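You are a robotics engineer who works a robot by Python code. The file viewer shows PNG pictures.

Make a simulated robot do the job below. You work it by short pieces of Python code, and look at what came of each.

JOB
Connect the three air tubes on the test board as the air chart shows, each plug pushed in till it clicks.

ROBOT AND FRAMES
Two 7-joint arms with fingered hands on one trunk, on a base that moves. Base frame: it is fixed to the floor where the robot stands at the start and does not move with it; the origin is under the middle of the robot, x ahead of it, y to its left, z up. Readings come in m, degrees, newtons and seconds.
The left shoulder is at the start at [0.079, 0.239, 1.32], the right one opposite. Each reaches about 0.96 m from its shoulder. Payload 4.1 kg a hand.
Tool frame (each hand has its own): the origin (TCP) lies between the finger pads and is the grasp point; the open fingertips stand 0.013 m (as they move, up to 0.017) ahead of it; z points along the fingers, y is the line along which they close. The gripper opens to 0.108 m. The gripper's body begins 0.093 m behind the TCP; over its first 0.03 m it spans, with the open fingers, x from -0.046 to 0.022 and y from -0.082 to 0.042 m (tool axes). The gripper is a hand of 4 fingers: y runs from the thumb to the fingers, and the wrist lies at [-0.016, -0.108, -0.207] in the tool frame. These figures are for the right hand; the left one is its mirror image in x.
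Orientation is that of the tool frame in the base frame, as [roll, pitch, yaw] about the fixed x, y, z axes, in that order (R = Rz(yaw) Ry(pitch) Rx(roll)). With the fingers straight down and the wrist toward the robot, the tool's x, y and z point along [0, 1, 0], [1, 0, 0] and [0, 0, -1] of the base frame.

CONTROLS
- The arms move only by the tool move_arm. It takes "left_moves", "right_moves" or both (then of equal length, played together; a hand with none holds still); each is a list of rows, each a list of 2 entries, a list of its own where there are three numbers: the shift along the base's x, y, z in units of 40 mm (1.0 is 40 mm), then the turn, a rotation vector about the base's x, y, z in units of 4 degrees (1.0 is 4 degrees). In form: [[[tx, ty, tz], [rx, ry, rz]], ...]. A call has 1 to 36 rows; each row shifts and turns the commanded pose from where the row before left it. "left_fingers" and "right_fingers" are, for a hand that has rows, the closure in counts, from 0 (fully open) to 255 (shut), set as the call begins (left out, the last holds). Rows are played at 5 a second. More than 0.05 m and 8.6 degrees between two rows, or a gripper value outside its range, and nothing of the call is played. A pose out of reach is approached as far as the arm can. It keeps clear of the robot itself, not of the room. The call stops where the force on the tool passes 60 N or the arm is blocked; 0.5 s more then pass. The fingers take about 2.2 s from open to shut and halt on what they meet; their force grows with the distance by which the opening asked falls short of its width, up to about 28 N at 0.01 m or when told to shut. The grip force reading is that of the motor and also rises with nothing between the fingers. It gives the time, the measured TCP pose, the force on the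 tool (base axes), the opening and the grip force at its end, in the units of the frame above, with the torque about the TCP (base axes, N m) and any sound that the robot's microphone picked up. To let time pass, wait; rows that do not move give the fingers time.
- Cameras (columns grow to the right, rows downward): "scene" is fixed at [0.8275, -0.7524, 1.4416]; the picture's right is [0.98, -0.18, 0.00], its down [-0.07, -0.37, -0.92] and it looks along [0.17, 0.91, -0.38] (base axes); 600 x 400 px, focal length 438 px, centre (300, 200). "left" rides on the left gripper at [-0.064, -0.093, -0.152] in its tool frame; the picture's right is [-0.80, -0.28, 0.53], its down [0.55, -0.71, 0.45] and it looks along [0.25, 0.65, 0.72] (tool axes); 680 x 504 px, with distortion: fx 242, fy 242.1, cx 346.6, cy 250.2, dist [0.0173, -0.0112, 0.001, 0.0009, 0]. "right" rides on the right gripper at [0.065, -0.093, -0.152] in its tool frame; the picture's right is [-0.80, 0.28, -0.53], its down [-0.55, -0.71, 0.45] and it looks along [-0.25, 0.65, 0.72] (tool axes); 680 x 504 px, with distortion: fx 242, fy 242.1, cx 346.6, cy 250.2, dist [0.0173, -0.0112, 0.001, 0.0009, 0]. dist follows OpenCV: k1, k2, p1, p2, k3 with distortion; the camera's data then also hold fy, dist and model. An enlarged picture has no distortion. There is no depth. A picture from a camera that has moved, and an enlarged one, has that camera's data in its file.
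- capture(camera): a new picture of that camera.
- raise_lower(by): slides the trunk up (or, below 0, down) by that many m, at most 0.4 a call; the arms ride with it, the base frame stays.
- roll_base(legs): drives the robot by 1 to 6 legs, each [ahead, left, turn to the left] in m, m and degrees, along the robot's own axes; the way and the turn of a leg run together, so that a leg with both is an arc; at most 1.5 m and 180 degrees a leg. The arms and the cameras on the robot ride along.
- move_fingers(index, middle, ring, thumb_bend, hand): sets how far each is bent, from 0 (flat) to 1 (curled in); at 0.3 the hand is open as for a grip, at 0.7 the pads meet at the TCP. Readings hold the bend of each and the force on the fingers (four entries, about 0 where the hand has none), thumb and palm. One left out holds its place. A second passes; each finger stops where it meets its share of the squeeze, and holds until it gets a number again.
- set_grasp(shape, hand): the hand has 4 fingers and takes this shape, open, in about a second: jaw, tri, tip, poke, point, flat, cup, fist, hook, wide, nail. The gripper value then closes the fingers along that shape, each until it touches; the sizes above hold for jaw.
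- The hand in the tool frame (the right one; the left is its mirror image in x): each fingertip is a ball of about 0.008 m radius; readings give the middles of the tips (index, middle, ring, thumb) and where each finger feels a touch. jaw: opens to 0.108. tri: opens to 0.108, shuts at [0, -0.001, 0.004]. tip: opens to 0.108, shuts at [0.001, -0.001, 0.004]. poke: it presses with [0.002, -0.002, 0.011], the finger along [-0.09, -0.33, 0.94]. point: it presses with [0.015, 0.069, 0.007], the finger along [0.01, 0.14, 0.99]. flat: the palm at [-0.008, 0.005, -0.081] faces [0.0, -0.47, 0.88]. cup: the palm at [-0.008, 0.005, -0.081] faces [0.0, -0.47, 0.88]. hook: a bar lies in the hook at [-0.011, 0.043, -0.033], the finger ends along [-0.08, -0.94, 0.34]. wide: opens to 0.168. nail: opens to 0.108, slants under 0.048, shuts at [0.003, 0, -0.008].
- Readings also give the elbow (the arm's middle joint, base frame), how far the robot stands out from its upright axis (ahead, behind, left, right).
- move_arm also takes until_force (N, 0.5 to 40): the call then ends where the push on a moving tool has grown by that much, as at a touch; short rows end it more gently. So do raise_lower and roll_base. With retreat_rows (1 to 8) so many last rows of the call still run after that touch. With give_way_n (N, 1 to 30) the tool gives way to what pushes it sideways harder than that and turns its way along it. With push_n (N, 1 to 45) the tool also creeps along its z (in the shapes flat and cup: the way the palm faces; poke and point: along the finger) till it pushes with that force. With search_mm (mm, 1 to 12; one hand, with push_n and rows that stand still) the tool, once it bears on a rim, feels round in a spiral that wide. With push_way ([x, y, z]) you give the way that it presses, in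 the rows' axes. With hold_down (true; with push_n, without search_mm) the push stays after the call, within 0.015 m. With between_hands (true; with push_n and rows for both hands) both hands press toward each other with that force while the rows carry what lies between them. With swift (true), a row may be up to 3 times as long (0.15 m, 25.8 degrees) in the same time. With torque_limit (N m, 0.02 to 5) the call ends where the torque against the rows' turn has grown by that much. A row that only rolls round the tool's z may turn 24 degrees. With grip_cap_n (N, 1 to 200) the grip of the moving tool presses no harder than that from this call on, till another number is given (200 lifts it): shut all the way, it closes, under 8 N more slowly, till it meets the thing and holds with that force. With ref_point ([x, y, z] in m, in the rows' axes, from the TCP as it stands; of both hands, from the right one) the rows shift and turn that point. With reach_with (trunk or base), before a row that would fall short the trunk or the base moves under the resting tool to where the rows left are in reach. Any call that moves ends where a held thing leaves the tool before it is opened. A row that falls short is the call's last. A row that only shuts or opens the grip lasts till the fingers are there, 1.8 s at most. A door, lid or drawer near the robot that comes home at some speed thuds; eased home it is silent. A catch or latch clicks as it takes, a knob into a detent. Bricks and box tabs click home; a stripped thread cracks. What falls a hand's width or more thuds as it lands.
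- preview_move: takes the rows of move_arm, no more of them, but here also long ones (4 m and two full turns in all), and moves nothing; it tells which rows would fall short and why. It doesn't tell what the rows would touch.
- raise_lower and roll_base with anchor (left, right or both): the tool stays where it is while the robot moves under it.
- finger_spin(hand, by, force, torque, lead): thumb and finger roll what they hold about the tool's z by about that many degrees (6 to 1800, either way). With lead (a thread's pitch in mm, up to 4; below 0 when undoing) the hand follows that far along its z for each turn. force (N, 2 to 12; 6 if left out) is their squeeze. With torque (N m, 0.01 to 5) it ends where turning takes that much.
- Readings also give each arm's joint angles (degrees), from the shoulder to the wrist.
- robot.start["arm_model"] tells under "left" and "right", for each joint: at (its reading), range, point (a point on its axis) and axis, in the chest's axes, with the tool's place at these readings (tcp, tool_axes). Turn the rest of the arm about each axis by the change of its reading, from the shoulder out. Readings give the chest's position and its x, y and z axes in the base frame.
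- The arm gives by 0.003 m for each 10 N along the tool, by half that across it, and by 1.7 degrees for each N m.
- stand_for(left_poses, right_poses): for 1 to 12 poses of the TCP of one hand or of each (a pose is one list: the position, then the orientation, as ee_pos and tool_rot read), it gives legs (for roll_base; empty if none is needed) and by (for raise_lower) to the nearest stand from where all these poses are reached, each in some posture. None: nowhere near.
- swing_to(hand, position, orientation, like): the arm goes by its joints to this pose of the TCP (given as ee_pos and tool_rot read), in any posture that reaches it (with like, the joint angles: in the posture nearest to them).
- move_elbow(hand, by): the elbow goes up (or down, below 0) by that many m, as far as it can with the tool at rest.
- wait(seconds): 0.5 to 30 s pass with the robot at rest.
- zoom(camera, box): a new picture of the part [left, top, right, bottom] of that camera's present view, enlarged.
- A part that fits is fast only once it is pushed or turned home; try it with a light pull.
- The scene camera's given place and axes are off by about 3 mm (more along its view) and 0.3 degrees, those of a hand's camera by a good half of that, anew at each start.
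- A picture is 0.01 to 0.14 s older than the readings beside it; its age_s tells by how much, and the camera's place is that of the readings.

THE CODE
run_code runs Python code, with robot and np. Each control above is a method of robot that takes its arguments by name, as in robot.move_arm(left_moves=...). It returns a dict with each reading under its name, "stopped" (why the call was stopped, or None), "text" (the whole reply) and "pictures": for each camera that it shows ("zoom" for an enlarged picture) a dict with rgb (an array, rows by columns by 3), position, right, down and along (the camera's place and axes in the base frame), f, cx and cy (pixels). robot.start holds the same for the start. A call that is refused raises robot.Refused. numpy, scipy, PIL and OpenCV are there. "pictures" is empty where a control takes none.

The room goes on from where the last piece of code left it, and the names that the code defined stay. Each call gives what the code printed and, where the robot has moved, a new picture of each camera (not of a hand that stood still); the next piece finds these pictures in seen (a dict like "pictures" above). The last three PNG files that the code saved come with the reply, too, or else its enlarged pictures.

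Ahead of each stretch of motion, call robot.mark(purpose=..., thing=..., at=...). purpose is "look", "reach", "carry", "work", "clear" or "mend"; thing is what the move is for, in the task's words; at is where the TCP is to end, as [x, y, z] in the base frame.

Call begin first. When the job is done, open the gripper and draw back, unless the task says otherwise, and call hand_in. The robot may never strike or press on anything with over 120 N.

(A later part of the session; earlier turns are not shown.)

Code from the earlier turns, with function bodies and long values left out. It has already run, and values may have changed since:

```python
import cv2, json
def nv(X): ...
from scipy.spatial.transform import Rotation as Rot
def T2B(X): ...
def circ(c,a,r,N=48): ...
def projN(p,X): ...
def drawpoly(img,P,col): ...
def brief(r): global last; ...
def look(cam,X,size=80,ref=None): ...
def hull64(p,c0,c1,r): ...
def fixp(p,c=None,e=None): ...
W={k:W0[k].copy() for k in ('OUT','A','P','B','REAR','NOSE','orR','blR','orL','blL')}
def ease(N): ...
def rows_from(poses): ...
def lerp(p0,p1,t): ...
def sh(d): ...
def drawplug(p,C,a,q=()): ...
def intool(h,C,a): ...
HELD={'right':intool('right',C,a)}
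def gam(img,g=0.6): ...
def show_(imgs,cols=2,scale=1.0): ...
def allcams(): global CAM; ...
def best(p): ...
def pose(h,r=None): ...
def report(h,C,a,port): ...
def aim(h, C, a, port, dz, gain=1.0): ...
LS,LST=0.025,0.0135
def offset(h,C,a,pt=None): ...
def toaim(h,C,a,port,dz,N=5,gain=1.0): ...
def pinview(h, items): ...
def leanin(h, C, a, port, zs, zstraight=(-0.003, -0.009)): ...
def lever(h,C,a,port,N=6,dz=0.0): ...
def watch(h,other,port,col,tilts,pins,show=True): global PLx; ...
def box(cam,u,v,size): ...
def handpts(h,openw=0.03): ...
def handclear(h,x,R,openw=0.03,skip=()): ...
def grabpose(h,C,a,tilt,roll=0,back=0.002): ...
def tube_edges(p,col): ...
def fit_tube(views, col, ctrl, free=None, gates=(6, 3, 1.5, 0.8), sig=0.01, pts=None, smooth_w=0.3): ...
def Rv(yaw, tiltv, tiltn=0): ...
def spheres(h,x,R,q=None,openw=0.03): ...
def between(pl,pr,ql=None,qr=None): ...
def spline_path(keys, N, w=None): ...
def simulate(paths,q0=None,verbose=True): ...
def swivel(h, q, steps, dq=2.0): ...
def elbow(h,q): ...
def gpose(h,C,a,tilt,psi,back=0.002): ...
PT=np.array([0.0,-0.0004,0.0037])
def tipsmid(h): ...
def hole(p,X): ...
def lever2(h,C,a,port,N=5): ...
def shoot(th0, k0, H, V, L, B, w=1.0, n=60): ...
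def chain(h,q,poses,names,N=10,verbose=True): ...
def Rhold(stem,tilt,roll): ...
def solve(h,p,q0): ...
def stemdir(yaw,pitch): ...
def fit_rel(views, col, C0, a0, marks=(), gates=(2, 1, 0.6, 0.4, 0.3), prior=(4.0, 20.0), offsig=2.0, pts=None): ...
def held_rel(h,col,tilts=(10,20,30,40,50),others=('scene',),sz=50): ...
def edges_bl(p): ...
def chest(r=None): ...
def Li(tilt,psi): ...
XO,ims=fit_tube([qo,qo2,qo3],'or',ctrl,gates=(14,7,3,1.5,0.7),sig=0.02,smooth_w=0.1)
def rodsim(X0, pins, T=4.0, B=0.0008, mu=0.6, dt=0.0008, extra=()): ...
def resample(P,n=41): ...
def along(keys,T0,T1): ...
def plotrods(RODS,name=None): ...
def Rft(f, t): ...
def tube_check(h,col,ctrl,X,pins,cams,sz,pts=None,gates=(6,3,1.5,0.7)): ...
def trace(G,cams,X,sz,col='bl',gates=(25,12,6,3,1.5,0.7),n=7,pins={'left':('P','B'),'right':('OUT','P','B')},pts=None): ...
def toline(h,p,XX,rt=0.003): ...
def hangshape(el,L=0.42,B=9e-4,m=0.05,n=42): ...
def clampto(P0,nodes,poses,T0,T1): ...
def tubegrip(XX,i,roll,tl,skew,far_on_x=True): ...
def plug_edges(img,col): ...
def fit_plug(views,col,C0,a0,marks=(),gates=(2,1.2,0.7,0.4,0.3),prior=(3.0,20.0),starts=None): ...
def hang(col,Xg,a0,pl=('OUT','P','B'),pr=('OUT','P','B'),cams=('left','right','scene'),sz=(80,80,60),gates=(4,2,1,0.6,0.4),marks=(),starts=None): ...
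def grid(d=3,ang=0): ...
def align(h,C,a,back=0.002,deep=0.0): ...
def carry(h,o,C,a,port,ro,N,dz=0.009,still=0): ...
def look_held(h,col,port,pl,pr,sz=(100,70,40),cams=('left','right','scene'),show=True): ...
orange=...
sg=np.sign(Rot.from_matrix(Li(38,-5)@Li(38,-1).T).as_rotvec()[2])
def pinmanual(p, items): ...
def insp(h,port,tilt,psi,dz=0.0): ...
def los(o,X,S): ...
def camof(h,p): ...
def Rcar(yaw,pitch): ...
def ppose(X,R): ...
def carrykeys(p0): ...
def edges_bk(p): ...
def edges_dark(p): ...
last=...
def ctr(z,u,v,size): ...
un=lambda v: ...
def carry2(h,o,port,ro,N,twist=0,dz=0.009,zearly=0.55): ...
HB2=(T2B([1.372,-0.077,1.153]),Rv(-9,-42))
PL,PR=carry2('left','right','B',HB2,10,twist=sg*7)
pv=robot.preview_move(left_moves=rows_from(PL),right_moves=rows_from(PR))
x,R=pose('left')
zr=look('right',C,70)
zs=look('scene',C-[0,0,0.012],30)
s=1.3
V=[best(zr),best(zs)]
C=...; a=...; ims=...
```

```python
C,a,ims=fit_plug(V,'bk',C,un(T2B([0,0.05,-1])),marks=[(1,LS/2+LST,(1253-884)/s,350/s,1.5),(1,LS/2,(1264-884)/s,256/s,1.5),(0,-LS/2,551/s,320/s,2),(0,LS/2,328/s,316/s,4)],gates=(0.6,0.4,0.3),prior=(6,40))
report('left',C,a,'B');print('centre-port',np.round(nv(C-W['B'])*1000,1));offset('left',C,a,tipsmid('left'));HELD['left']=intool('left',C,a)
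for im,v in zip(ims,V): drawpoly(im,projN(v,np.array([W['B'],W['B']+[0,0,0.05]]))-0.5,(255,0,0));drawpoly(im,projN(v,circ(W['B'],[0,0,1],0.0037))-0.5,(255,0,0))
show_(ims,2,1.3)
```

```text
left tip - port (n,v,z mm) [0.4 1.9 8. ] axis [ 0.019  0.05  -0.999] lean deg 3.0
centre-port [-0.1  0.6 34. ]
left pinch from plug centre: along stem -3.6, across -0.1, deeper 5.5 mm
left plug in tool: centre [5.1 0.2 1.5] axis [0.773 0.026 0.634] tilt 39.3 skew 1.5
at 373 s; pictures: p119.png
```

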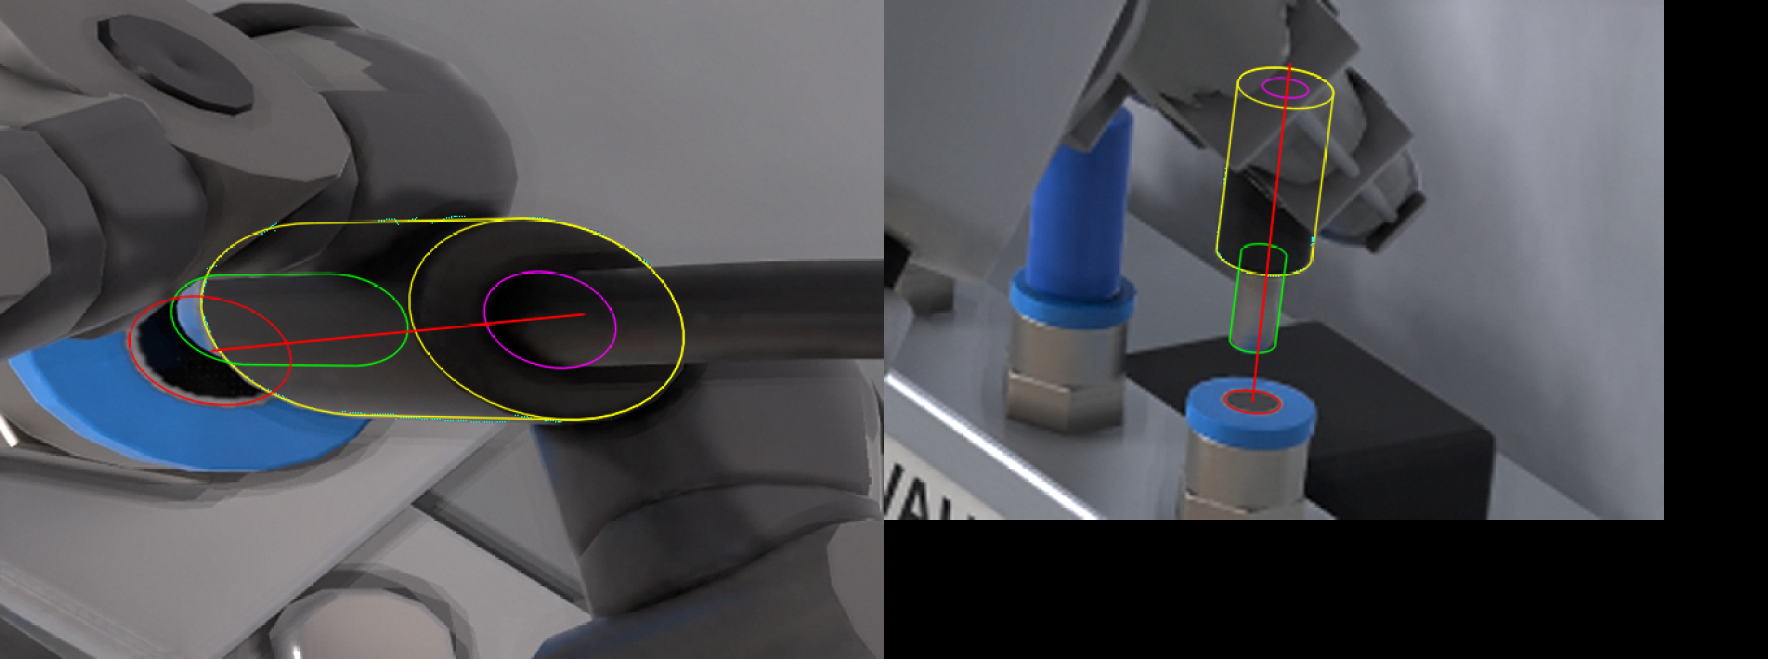

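```python
x,R=pose('left');d=T2B([-0.0002,-0.0013,0])
rows=[sh(d+[0,0,-0.002]),sh([0,0,-0.003])]+[sh([0,0,-0.0025])]*6
rr=[sh([0,0,-0.003]),sh([0,0,-0.004])]+[sh([0,0,-0.003])]*3+[sh([0,0,0])]*3
pv=robot.preview_move(left_moves=rows+[sh([0,0,-0.006])],right_moves=rr+[sh([0,0,0])]);print(pv['text'][:150])
if 'every row is in reach' in pv['text']:
    robot.mark(purpose='work',thing='black tube: push the plug into B',at=[float(v) for v in x+d-[0,0,0.0215]])
    r=robot.move_arm(left_moves=rows,right_moves=rr,until_force=3);brief(r)
    allcams();zs=look('scene',W['B']+[0,0,0.015],36);zr=look('right',W['B']+[0,0,0.02],80)
    show_([gam(zr['rgb'],0.55),gam(zs['rgb'],0.65)],2,1.1)
```

```text
every row is in reach
left fingertips at the last pose, as now bent (base frame): [[1.356, 0.309, 0.927], [1.302, 0.28, 0.96], [1.286, 0.272, 0.95], [
t 375.0 stopped: stopped in row 7 (left hand): the force on the tool changed by as much as was asked; the commanded pose now lies on the row's line, as far along as the tool got | base [0.6416, 0.1528, 11.5] chest z 1.3139
  left nv [1.3881 0.027  0.9418] q [50.1, -2.2, -64.1, 58.6, -13.0, -106.1, 172.5] elb [1.023 0.178 1.07 ]
     F [1.4, 0.0, 1.5] T [0.01, 0.02, -0.02] w 0.0084 gf 16.8 ff [0.1, 0.1, 0.0, 0.0, 0.1, 0.0] tips [-0.0056, 0.0043, 0.0021] [-0.0022, -0.0057, 0.0007]
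  right nv [ 1.3735 -0.0753  1.1377] q [112.1, 21.9, -114.9, 66.4, -101.5, 84.3, -120.1] elb [ 1.112 -0.167  1.47 ]
     F [1.0, -0.5, -0.2] T [0.0, -0.04, 0.03] w 0.0001 gf 4.1 ff [0.0, 0.1, 0.1, 0.0, 0.0, 0.0] tips [0.002, 0.0076, 0.0051] [0.0011, -0.0095, 0.005]
  + left joints allow a turn about the tool's z of : [220.0, -10.0]
  + right joints allow a turn about the tool's z of : [70.0, -40.0]
  + stopped in row 7 (left hand) : the force on the tool changed by as much as was asked; the commanded pose now lies on the row's line, as far along as the tool got
at 376 s; pictures: scene, right, left, p120.png
```

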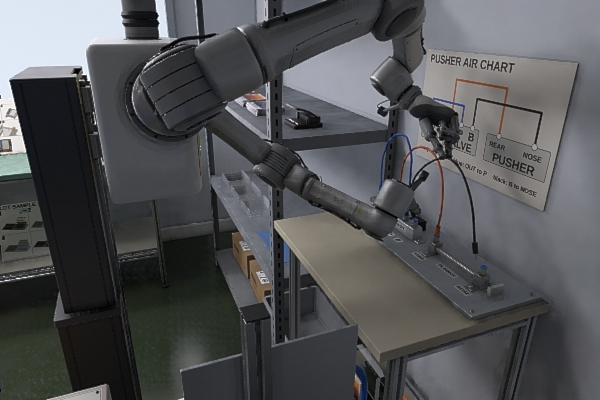

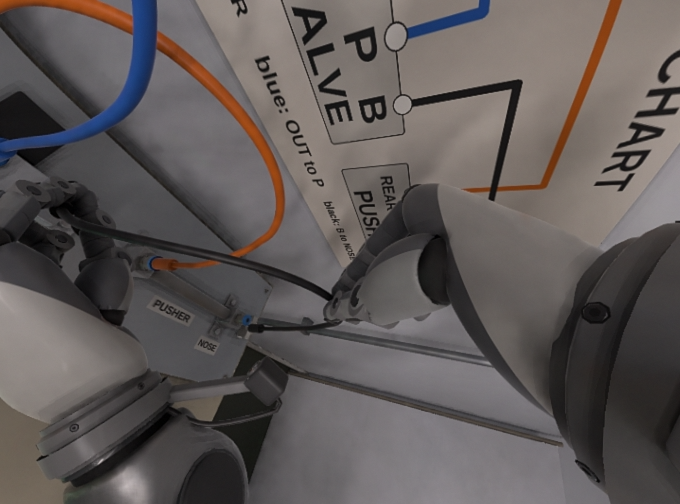

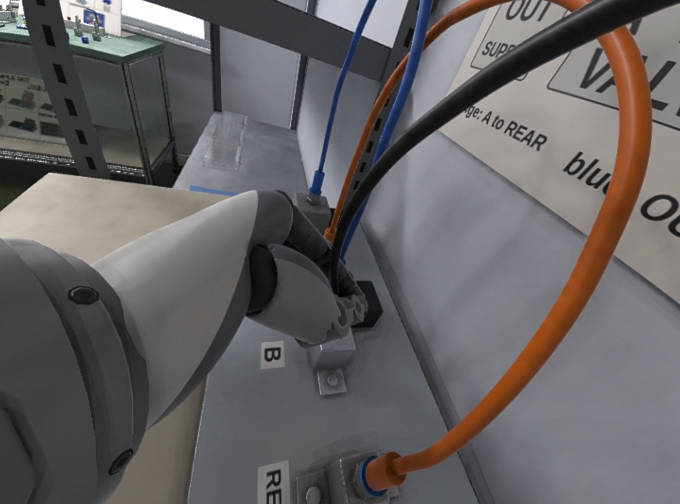

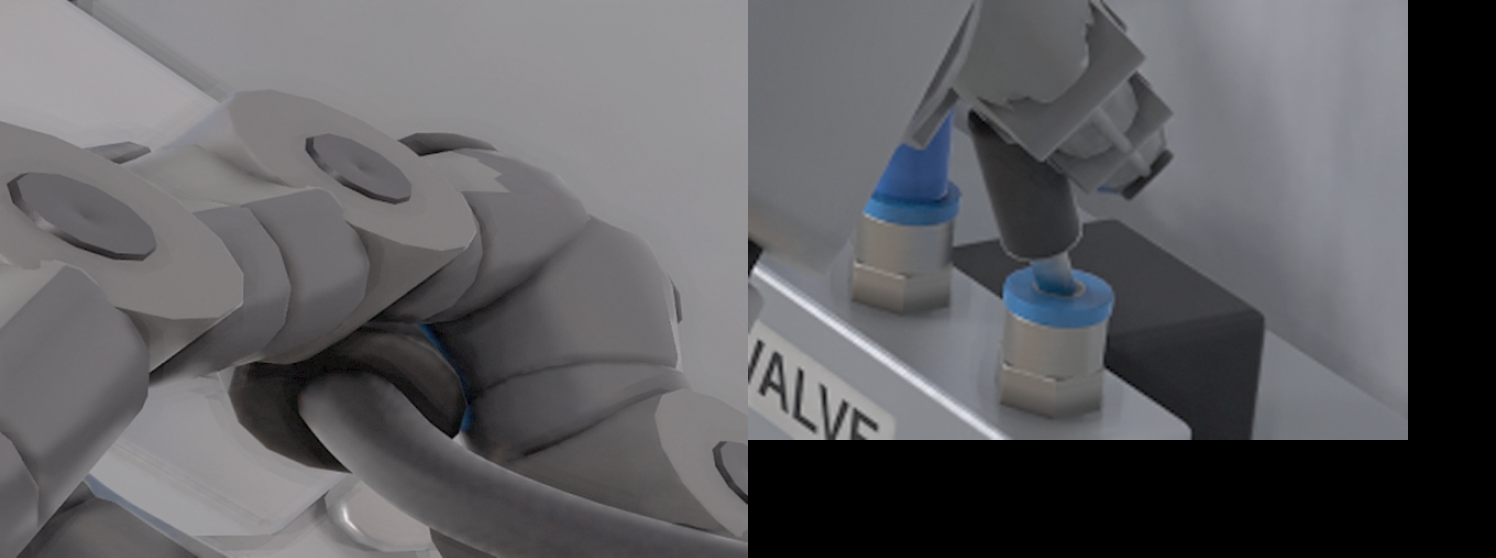

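```python
robot.mark(purpose='mend',thing='black tube: new grip on the plug at B',at=[float(v) for v in pose('left')[0]])
r=robot.move_arm(left_moves=[sh([0,0,0])]*4,left_fingers=203);brief(r)
allcams();Xg=W['B']+[0,0,0.02]
zs=look('scene',Xg,30);zr=look('right',Xg,90);zl=look('left',Xg,110)
show_([gam(zl['rgb'],0.55),gam(zr['rgb'],0.55),gam(zs['rgb'],0.6)],3,0.95)
```

```text
t 377.2 stopped: None | base [0.6416, 0.1528, 11.5] chest z 1.3139
  left nv [1.3876 0.0272 0.9418] q [50.0, -2.2, -64.1, 58.6, -13.0, -106.1, 172.5] elb [1.023 0.178 1.07 ]
     F [0.2, 0.2, -0.3] T [0.0, 0.0, 0.02] w 0.0222 gf 0.1 ff [0.0, 0.1, 0.1, 0.1, 0.1, 0.0] tips [0.0001, 0.0188, 0.0043] [0.0007, -0.0198, 0.0029]
  right nv [ 1.3732 -0.0752  1.1379] q [112.1, 21.9, -114.9, 66.4, -101.5, 84.3, -120.1] elb [ 1.112 -0.167  1.47 ]
     F [-0.5, -0.1, -0.3] T [-0.01, 0.01, 0.0] w 0.0001 gf 4.1 ff [0.0, 0.0, 0.0, 0.1, 0.0, 0.0] tips [0.002, 0.0076, 0.0051] [0.0011, -0.0095, 0.005]
  + left_mean force : [0.39, 0.23, 0.33]
  + right_mean force : [0.23, -0.19, -0.12]
  + left joints allow a turn about the tool's z of : [220.0, -10.0]
at 377 s; pictures: scene, left, p121.png
```

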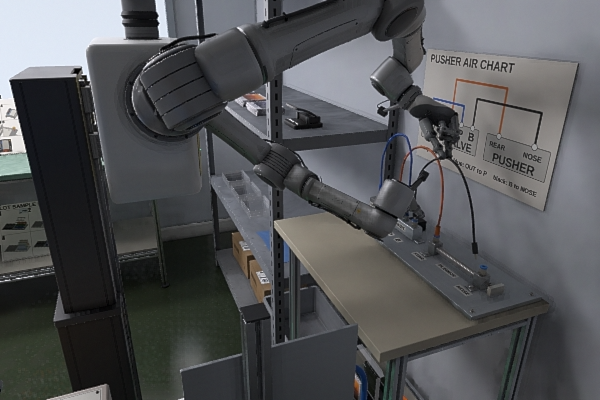

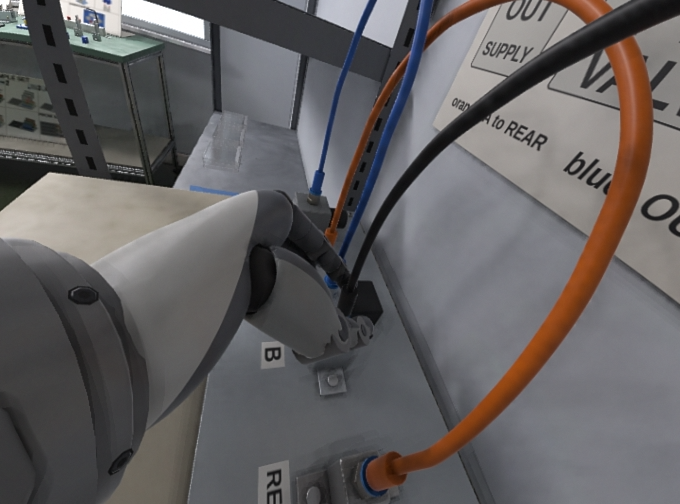

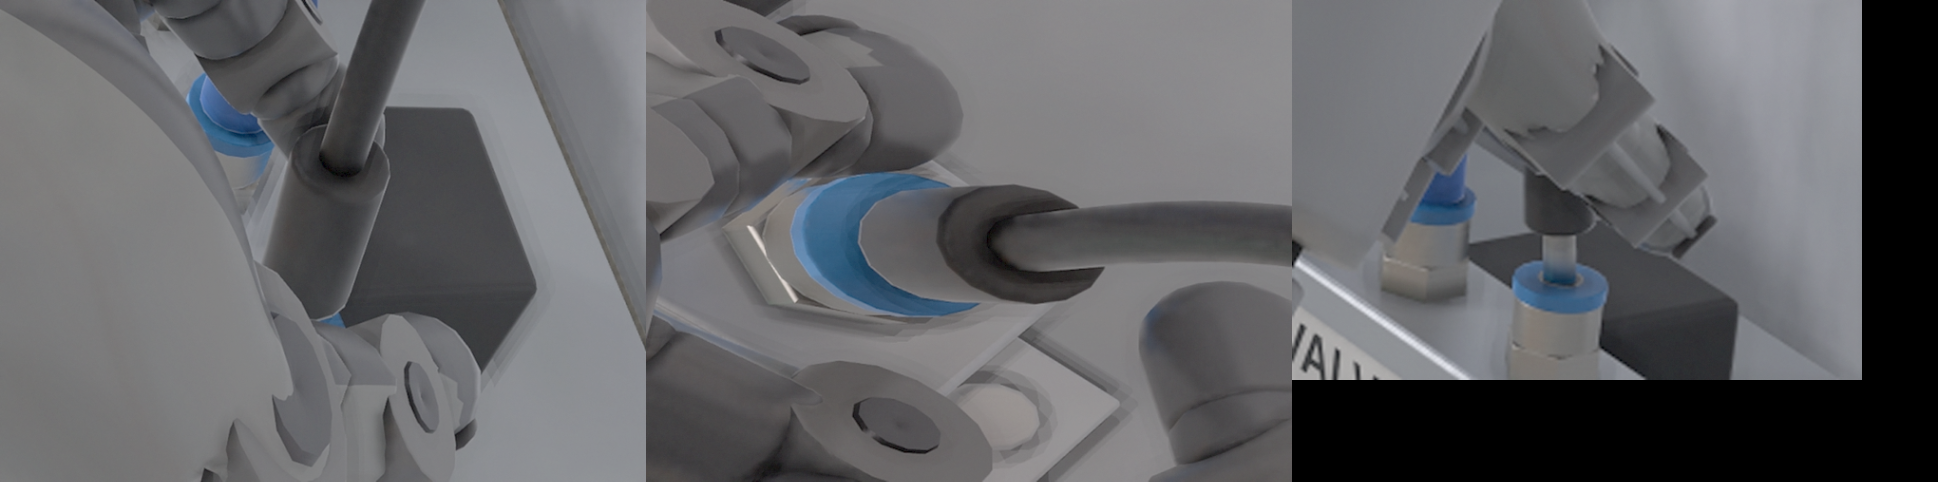

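```python
s=0.95
pinview('right',[('NOSE',look('right',W['NOSE'],70))])
V=[best(zr),best(zs)]
C,a,ims=fit_plug(V,'bk',W['B']+[0,0,0.022],un(T2B([0.1,0.0,-1])),marks=[(1,LS/2,(1560-1292)/s,220/s,1.5),(0,-LS/2,(1022-646)/s,244/s,2),(0,LS/2,(937-646)/s,245/s,4)],gates=(0.8,0.5,0.3),prior=(6,40))
report('left',C,a,'B');print('centre-port',np.round(nv(C-W['B'])*1000,1));offset('left',C,a)
x,R=pose('left');vl=fixp(zl);ims=[drawplug(vl,C,a,np.zeros((0,2)))]+ims
for im,v in zip(ims,[vl]+V):
    for t in (last['left_fingertips'][0],last['left_fingertips'][3]):
        X=x+R@np.array(t);u,w=projN(v,X[None])[0];cv2.circle(im,(int(u),int(w)),3,(255,0,0),-1)
        drawpoly(im,hull64(v,X-1e-5*a,X+1e-5*a,0.008)*0+projN(v,circ(X,un(X-v['position']),0.008))[:1],(255,0,0)) if False else drawpoly(im,projN(v,circ(X,un(X-v['position']),0.008))-0.5,(255,0,0))
show_([gam(i,0.8) for i in ims],3,0.95)
```

```text
right pinned by ['NOSE'] [-0.16  0.16 -0.24  0.06  0.04 -0.01]
left tip - port (n,v,z mm) [ 0.7  1.7 -2.1] axis [ 0.103  0.004 -0.995] lean deg 5.9
centre-port [-2.   1.6 23.7]
left pinch from plug centre: along stem -0.7, across -3.0, deeper 6.2 mm
at 377 s; pictures: p122.png
```

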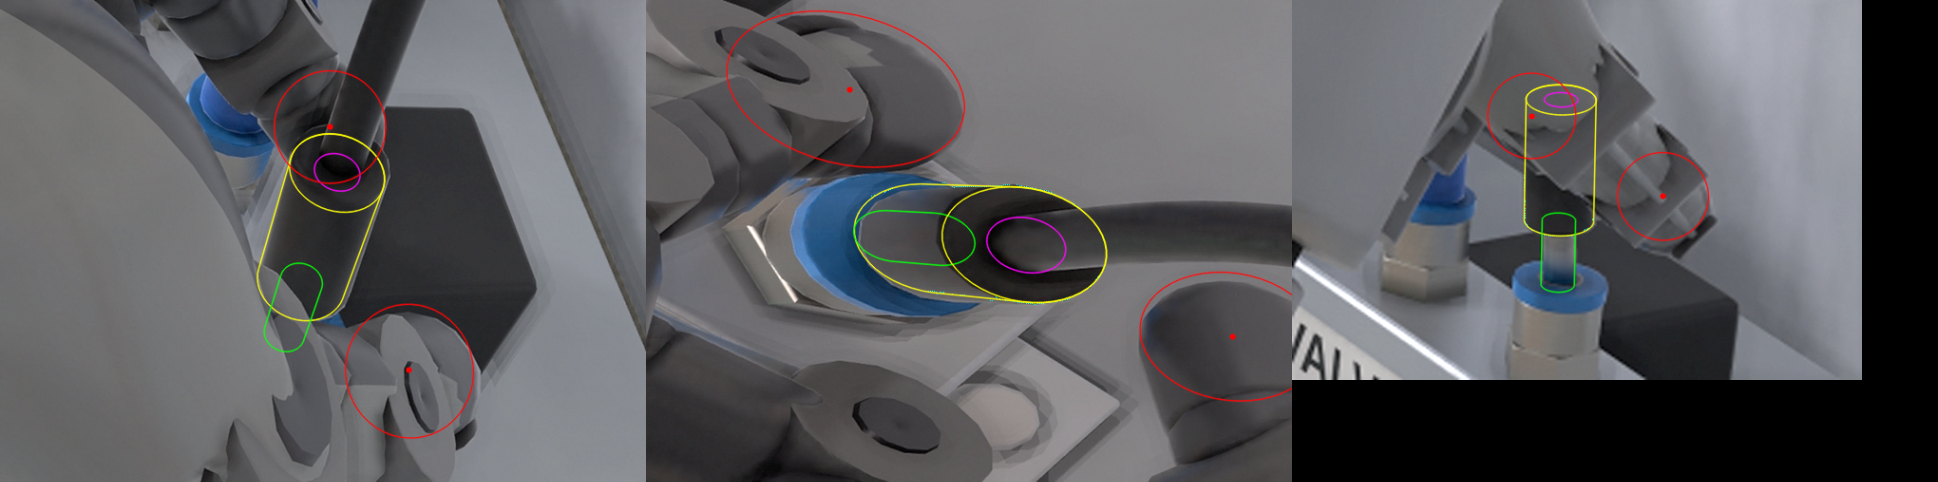

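```python
p0=pose('left');Rn=Li(38,0);G=(C-a*0.002-Rn@PT,Rn)
PL=[lerp(p0,G,t) for t in ease(3)]
r=robot.move_arm(left_moves=rows_from(PL));brief(r)
def overlay(C,a,h='left',pins=('NOSE',),sz=(110,90,30),marks=()):
    allcams();Xg=C-[0,0,0.004]
    zl=look('left',Xg,sz[0]);zr=look('right',Xg,sz[1]);zs=look('scene',Xg,sz[2])
    if pins: pinview('right',[(k,look('right',W[k],70)) for k in pins])
    V=[best(zr),best(zs)]
    C,a,ims=fit_plug(V,'bk',C,a,marks=marks,gates=(1,0.6,0.4,0.3),prior=(1.5,6))
    offset(h,C,a,None);x,R=pose(h);vl=fixp(zl);ims=[drawplug(vl,C,a,np.zeros((0,2)))]+ims
    for im,v in zip(ims,[vl]+V):
        for t in (last[h+'_fingertips'][0],last[h+'_fingertips'][3]):
            X=x+R@np.array(t);u,w=projN(v,X[None])[0];cv2.circle(im,(int(u),int(w)),3,(255,0,0),-1);drawpoly(im,projN(v,circ(X,un(X-v['position']),0.008))-0.5,(255,0,0))
    show_([gam(i,0.8) for i in ims]+[gam(v['rgb'],0.55) for v in [vl]+V],3,0.95)
    return C,a
C,a=overlay(C,a);report('left',C,a,'B')
```

```text
t 378.3 stopped: None | base [0.6416, 0.1528, 11.5] chest z 1.3128
  left nv [1.3807 0.029  0.9424] q [46.2, 0.0, -61.7, 65.4, -17.7, -104.2, 168.4] elb [1.016 0.197 1.054]
     F [-0.3, 0.5, 0.1] T [-0.02, -0.03, 0.0] w 0.0222 gf 0.0 ff [0.1, 0.0, 0.1, 0.0, 0.0, 0.1] tips [0.0001, 0.0188, 0.0043] [0.0007, -0.0198, 0.0029]
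  right nv [ 1.3732 -0.0752  1.1381] q [112.2, 21.9, -114.9, 66.3, -101.5, 84.3, -120.2] elb [ 1.112 -0.167  1.47 ]
     F [-0.5, 0.0, -0.7] T [-0.01, 0.01, -0.02] w 0.0001 gf 4.8 ff [0.0, 0.0, 0.0, 0.1, 0.0, 0.1] tips [0.002, 0.0076, 0.0051] [0.0011, -0.0095, 0.005]
  + left joints allow a turn about the tool's z of : [230.0, -20.0]
right pinned by ['NOSE'] [-0.15  0.15 -0.23  0.06  0.04 -0.01]
left pinch from plug centre: along stem -2.1, across -1.1, deeper -0.5 mm
left tip - port (n,v,z mm) [ 0.9  2.  -2.2] axis [ 0.105  0.016 -0.994] lean deg 6.1
at 378 s; pictures: scene, left, p123.png
```

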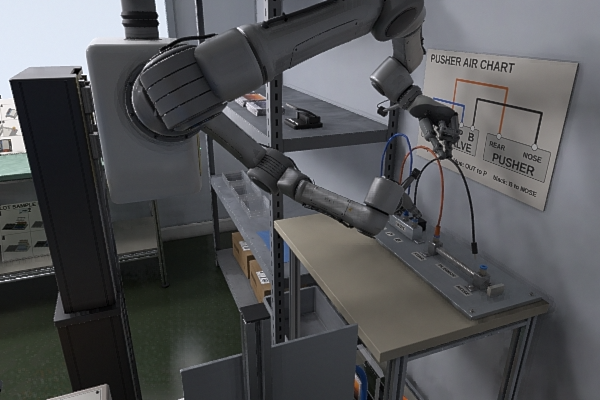

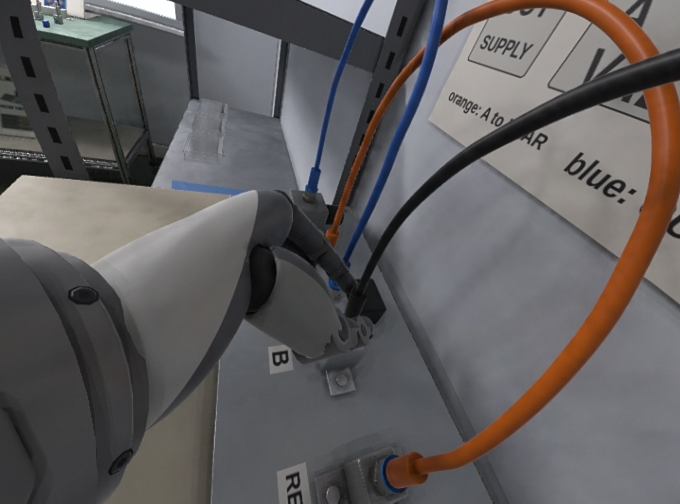

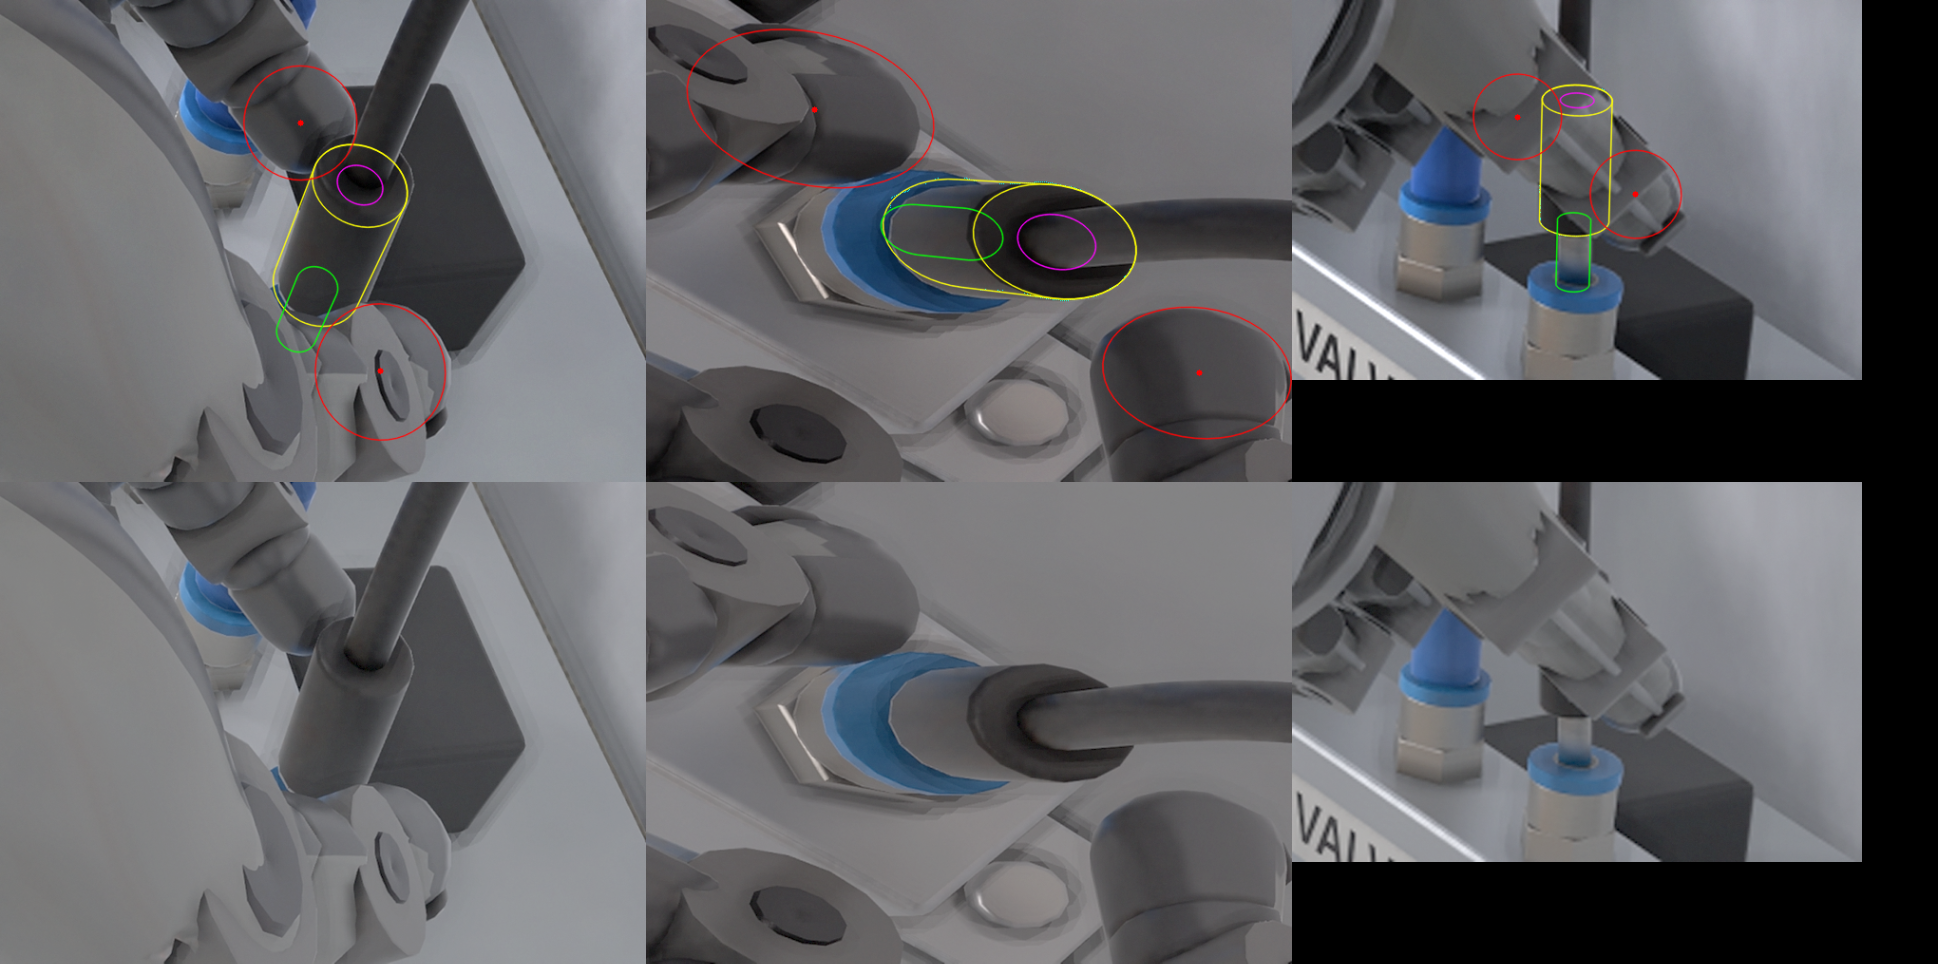

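```python
d=T2B([0.0008,0.0004,0])
r=robot.move_arm(left_moves=[sh(d)]+[sh([0,0,0])]*5,left_fingers=255,grip_cap_n=200);brief(r)
C,a=overlay(C,a);report('left',C,a,'B');print('centre-port',np.round(nv(C-W['B'])*1000,1))
```

```text
t 380.8 stopped: None | base [0.6416, 0.1528, 11.5] chest z 1.3128
  left nv [1.3796 0.0298 0.9432] q [46.2, 0.1, -61.6, 65.3, -17.7, -104.2, 168.4] elb [1.016 0.197 1.054]
     F [-0.3, 0.1, 0.6] T [0.02, 0.03, 0.01] w 0.0054 gf 27.6 ff [26.5, 0.1, 0.1, 0.1, 26.1, 0.0] tips [-0.0017, 0.009, 0.0039] [-0.0001, -0.0131, 0.0026]
  right nv [ 1.3732 -0.0751  1.1379] q [112.2, 21.9, -114.9, 66.4, -101.5, 84.3, -120.2] elb [ 1.112 -0.167  1.47 ]
     F [0.8, 0.4, -0.4] T [0.05, 0.01, -0.02] w 0.0001 gf 4.2 ff [0.0, 0.0, 0.0, 0.0, 0.0, 0.0] tips [0.002, 0.0076, 0.0051] [0.0011, -0.0095, 0.005]
  + left_mean force : [0.14, 0.05, 0.08]
  + left_touch : [[-0.001, 0.0052, 0.0046], None, None, [-0.0004, -0.0076, 0.0038]]
  + right_mean force : [0.1, 0.2, -0.07]
  + left joints allow a turn about the tool's z of : [230.0, -20.0]
right pinned by ['NOSE'] [-0.15  0.16 -0.24  0.06  0.04 -0.01]
left pinch from plug centre: along stem -2.4, across -0.0, deeper -1.6 mm
left tip - port (n,v,z mm) [ 1.8  0.8 -1.4] axis [ 0.141 -0.022 -0.99 ] lean deg 8.2
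centre-port [-1.8  1.3 24.3]
at 381 s; pictures: scene, left, p124.png
```

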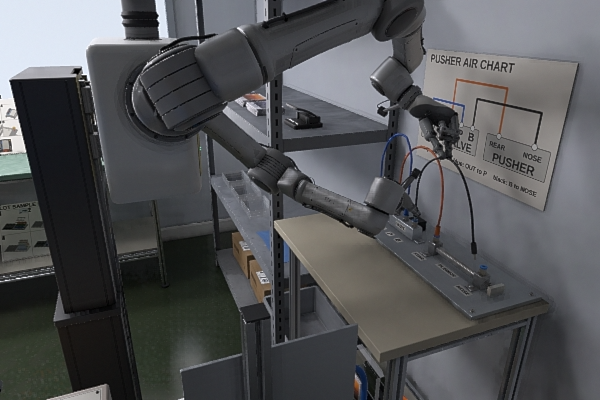

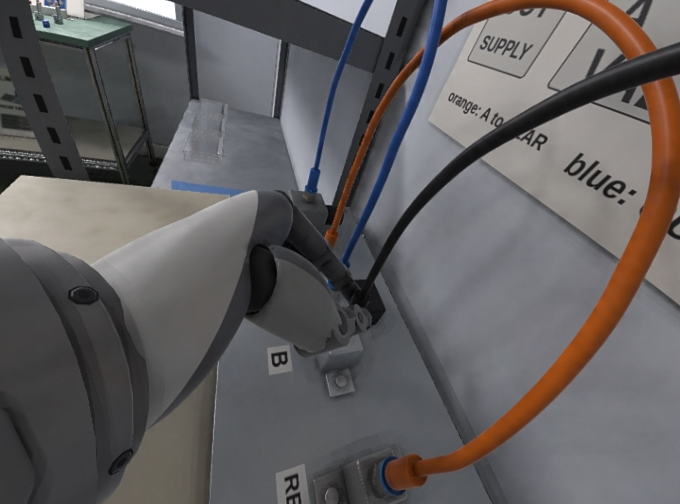

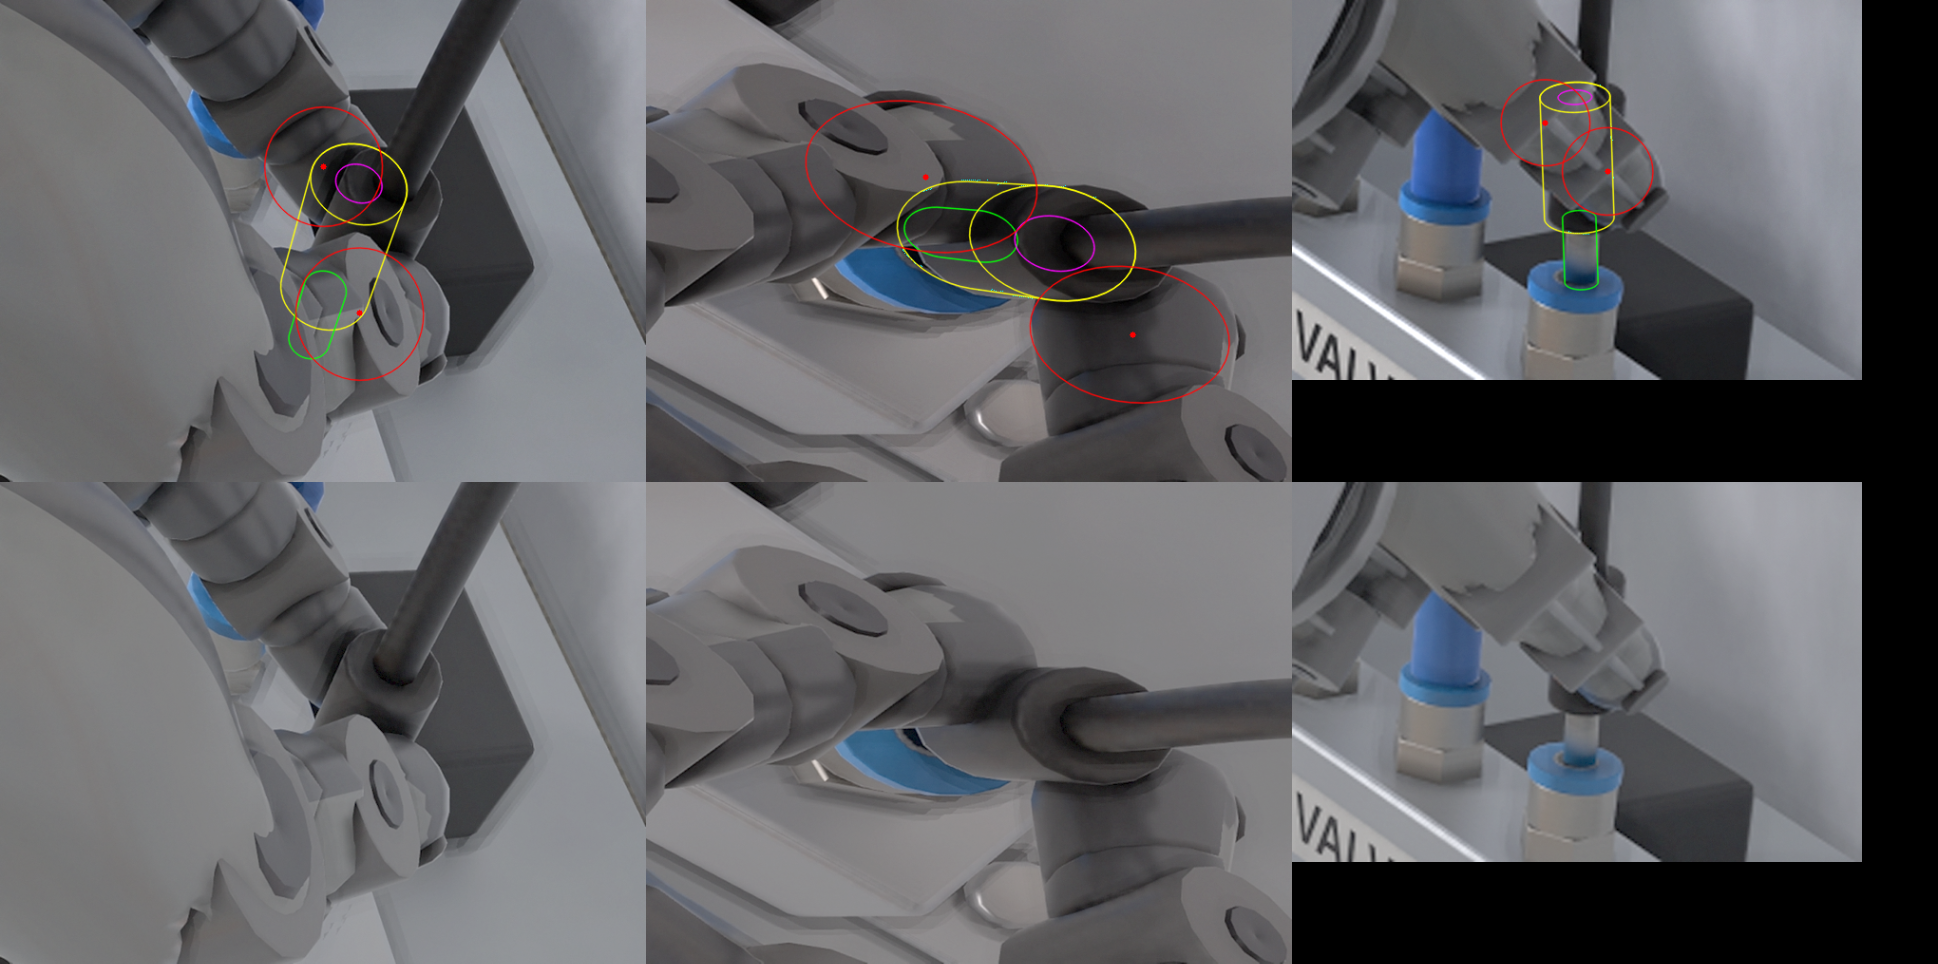

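```python
s=0.95
C,a=overlay(C,un(T2B([0,0,-1])),marks=[(1,LS/2,(1585-1292)/s,217/s,1.5),(0,-LS/2,(1093-646)/s,243/s,2),(0,LS/2,(992-646)/s,243/s,5)])
report('left',C,a,'B');print('centre-port',np.round(nv(C-W['B'])*1000,1));offset('left',C,a,tipsmid('left'))
```

```text
right pinned by ['NOSE'] [-0.15  0.16 -0.24  0.06  0.04 -0.01]
left pinch from plug centre: along stem -2.1, across 1.4, deeper -3.2 mm
left tip - port (n,v,z mm) [ 1.5  1.3 -1.3] axis [ 0.073  0.046 -0.996] lean deg 4.9
centre-port [-0.4  0.1 24.6]
left pinch from plug centre: along stem -3.1, across -0.2, deeper -2.9 mm
at 381 s; pictures: p125.png
```

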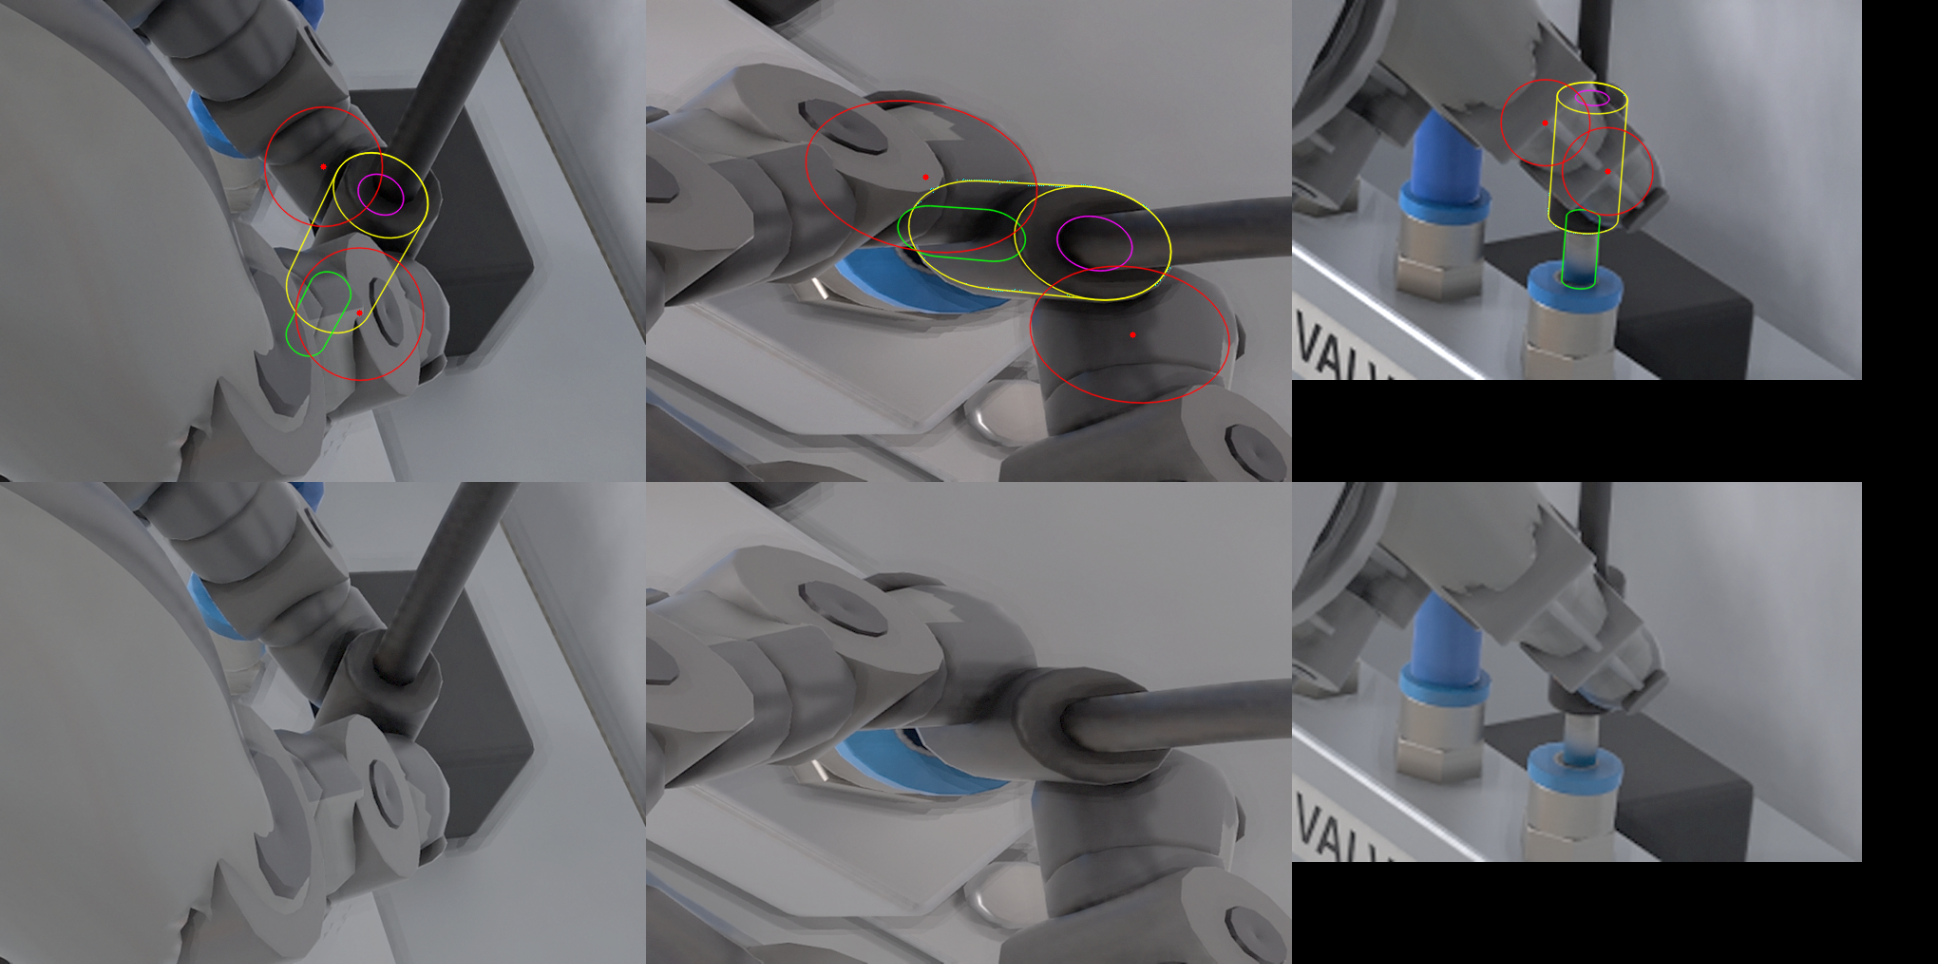

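```python
robot.mark(purpose='work',thing='black tube: push the plug into B',at=[float(v) for v in pose('left')[0]-[0,0,0.012]])
z0=last['left_ee_pos'][2]
r=robot.move_arm(left_moves=[sh([0,0,-0.001])]*3+[sh([0,0,0])]*3,push_n=5,push_way=[0,0,-1]);brief(r)
allcams();zs=look('scene',W['B']+[0,0,0.015],30);zr=look('right',W['B']+[0,0,0.02],90)
show_([gam(zr['rgb'],0.55),gam(zs['rgb'],0.65)],2,1.1)
```

```text
t 382.5 stopped: None | base [0.6416, 0.1528, 11.5] chest z 1.3135
  left nv [1.3792 0.0303 0.9388] q [46.0, -0.1, -61.8, 64.6, -17.9, -103.6, 168.8] elb [1.013 0.199 1.051]
     F [-0.7, 0.4, 3.8] T [0.02, -0.01, -0.04] w 0.0053 gf 28.1 ff [27.8, 0.0, 0.1, 0.1, 26.2, 0.0] tips [-0.0015, 0.0089, 0.0044] [0.0003, -0.0123, 0.0024]
  right nv [ 1.3726 -0.0755  1.1384] q [112.1, 21.8, -114.9, 66.2, -101.5, 84.3, -120.2] elb [ 1.112 -0.167  1.47 ]
     F [-0.7, -0.7, -0.9] T [0.03, -0.01, -0.04] w 0.0001 gf 4.3 ff [0.0, 0.0, 0.0, 0.0, 0.0, 0.0] tips [0.002, 0.0076, 0.0051] [0.0011, -0.0095, 0.005]
  + left_mean force : [-0.52, 1.05, 4.54]
  + left_touch : [[-0.002, 0.0044, 0.0043], None, None, [-0.003, -0.008, 0.0041]]
  + right_mean force : [-0.17, -0.29, -0.1]
  + left joints allow a turn about the tool's z of : [240.0, -20.0]
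at 382 s; pictures: scene, left, p126.png
```

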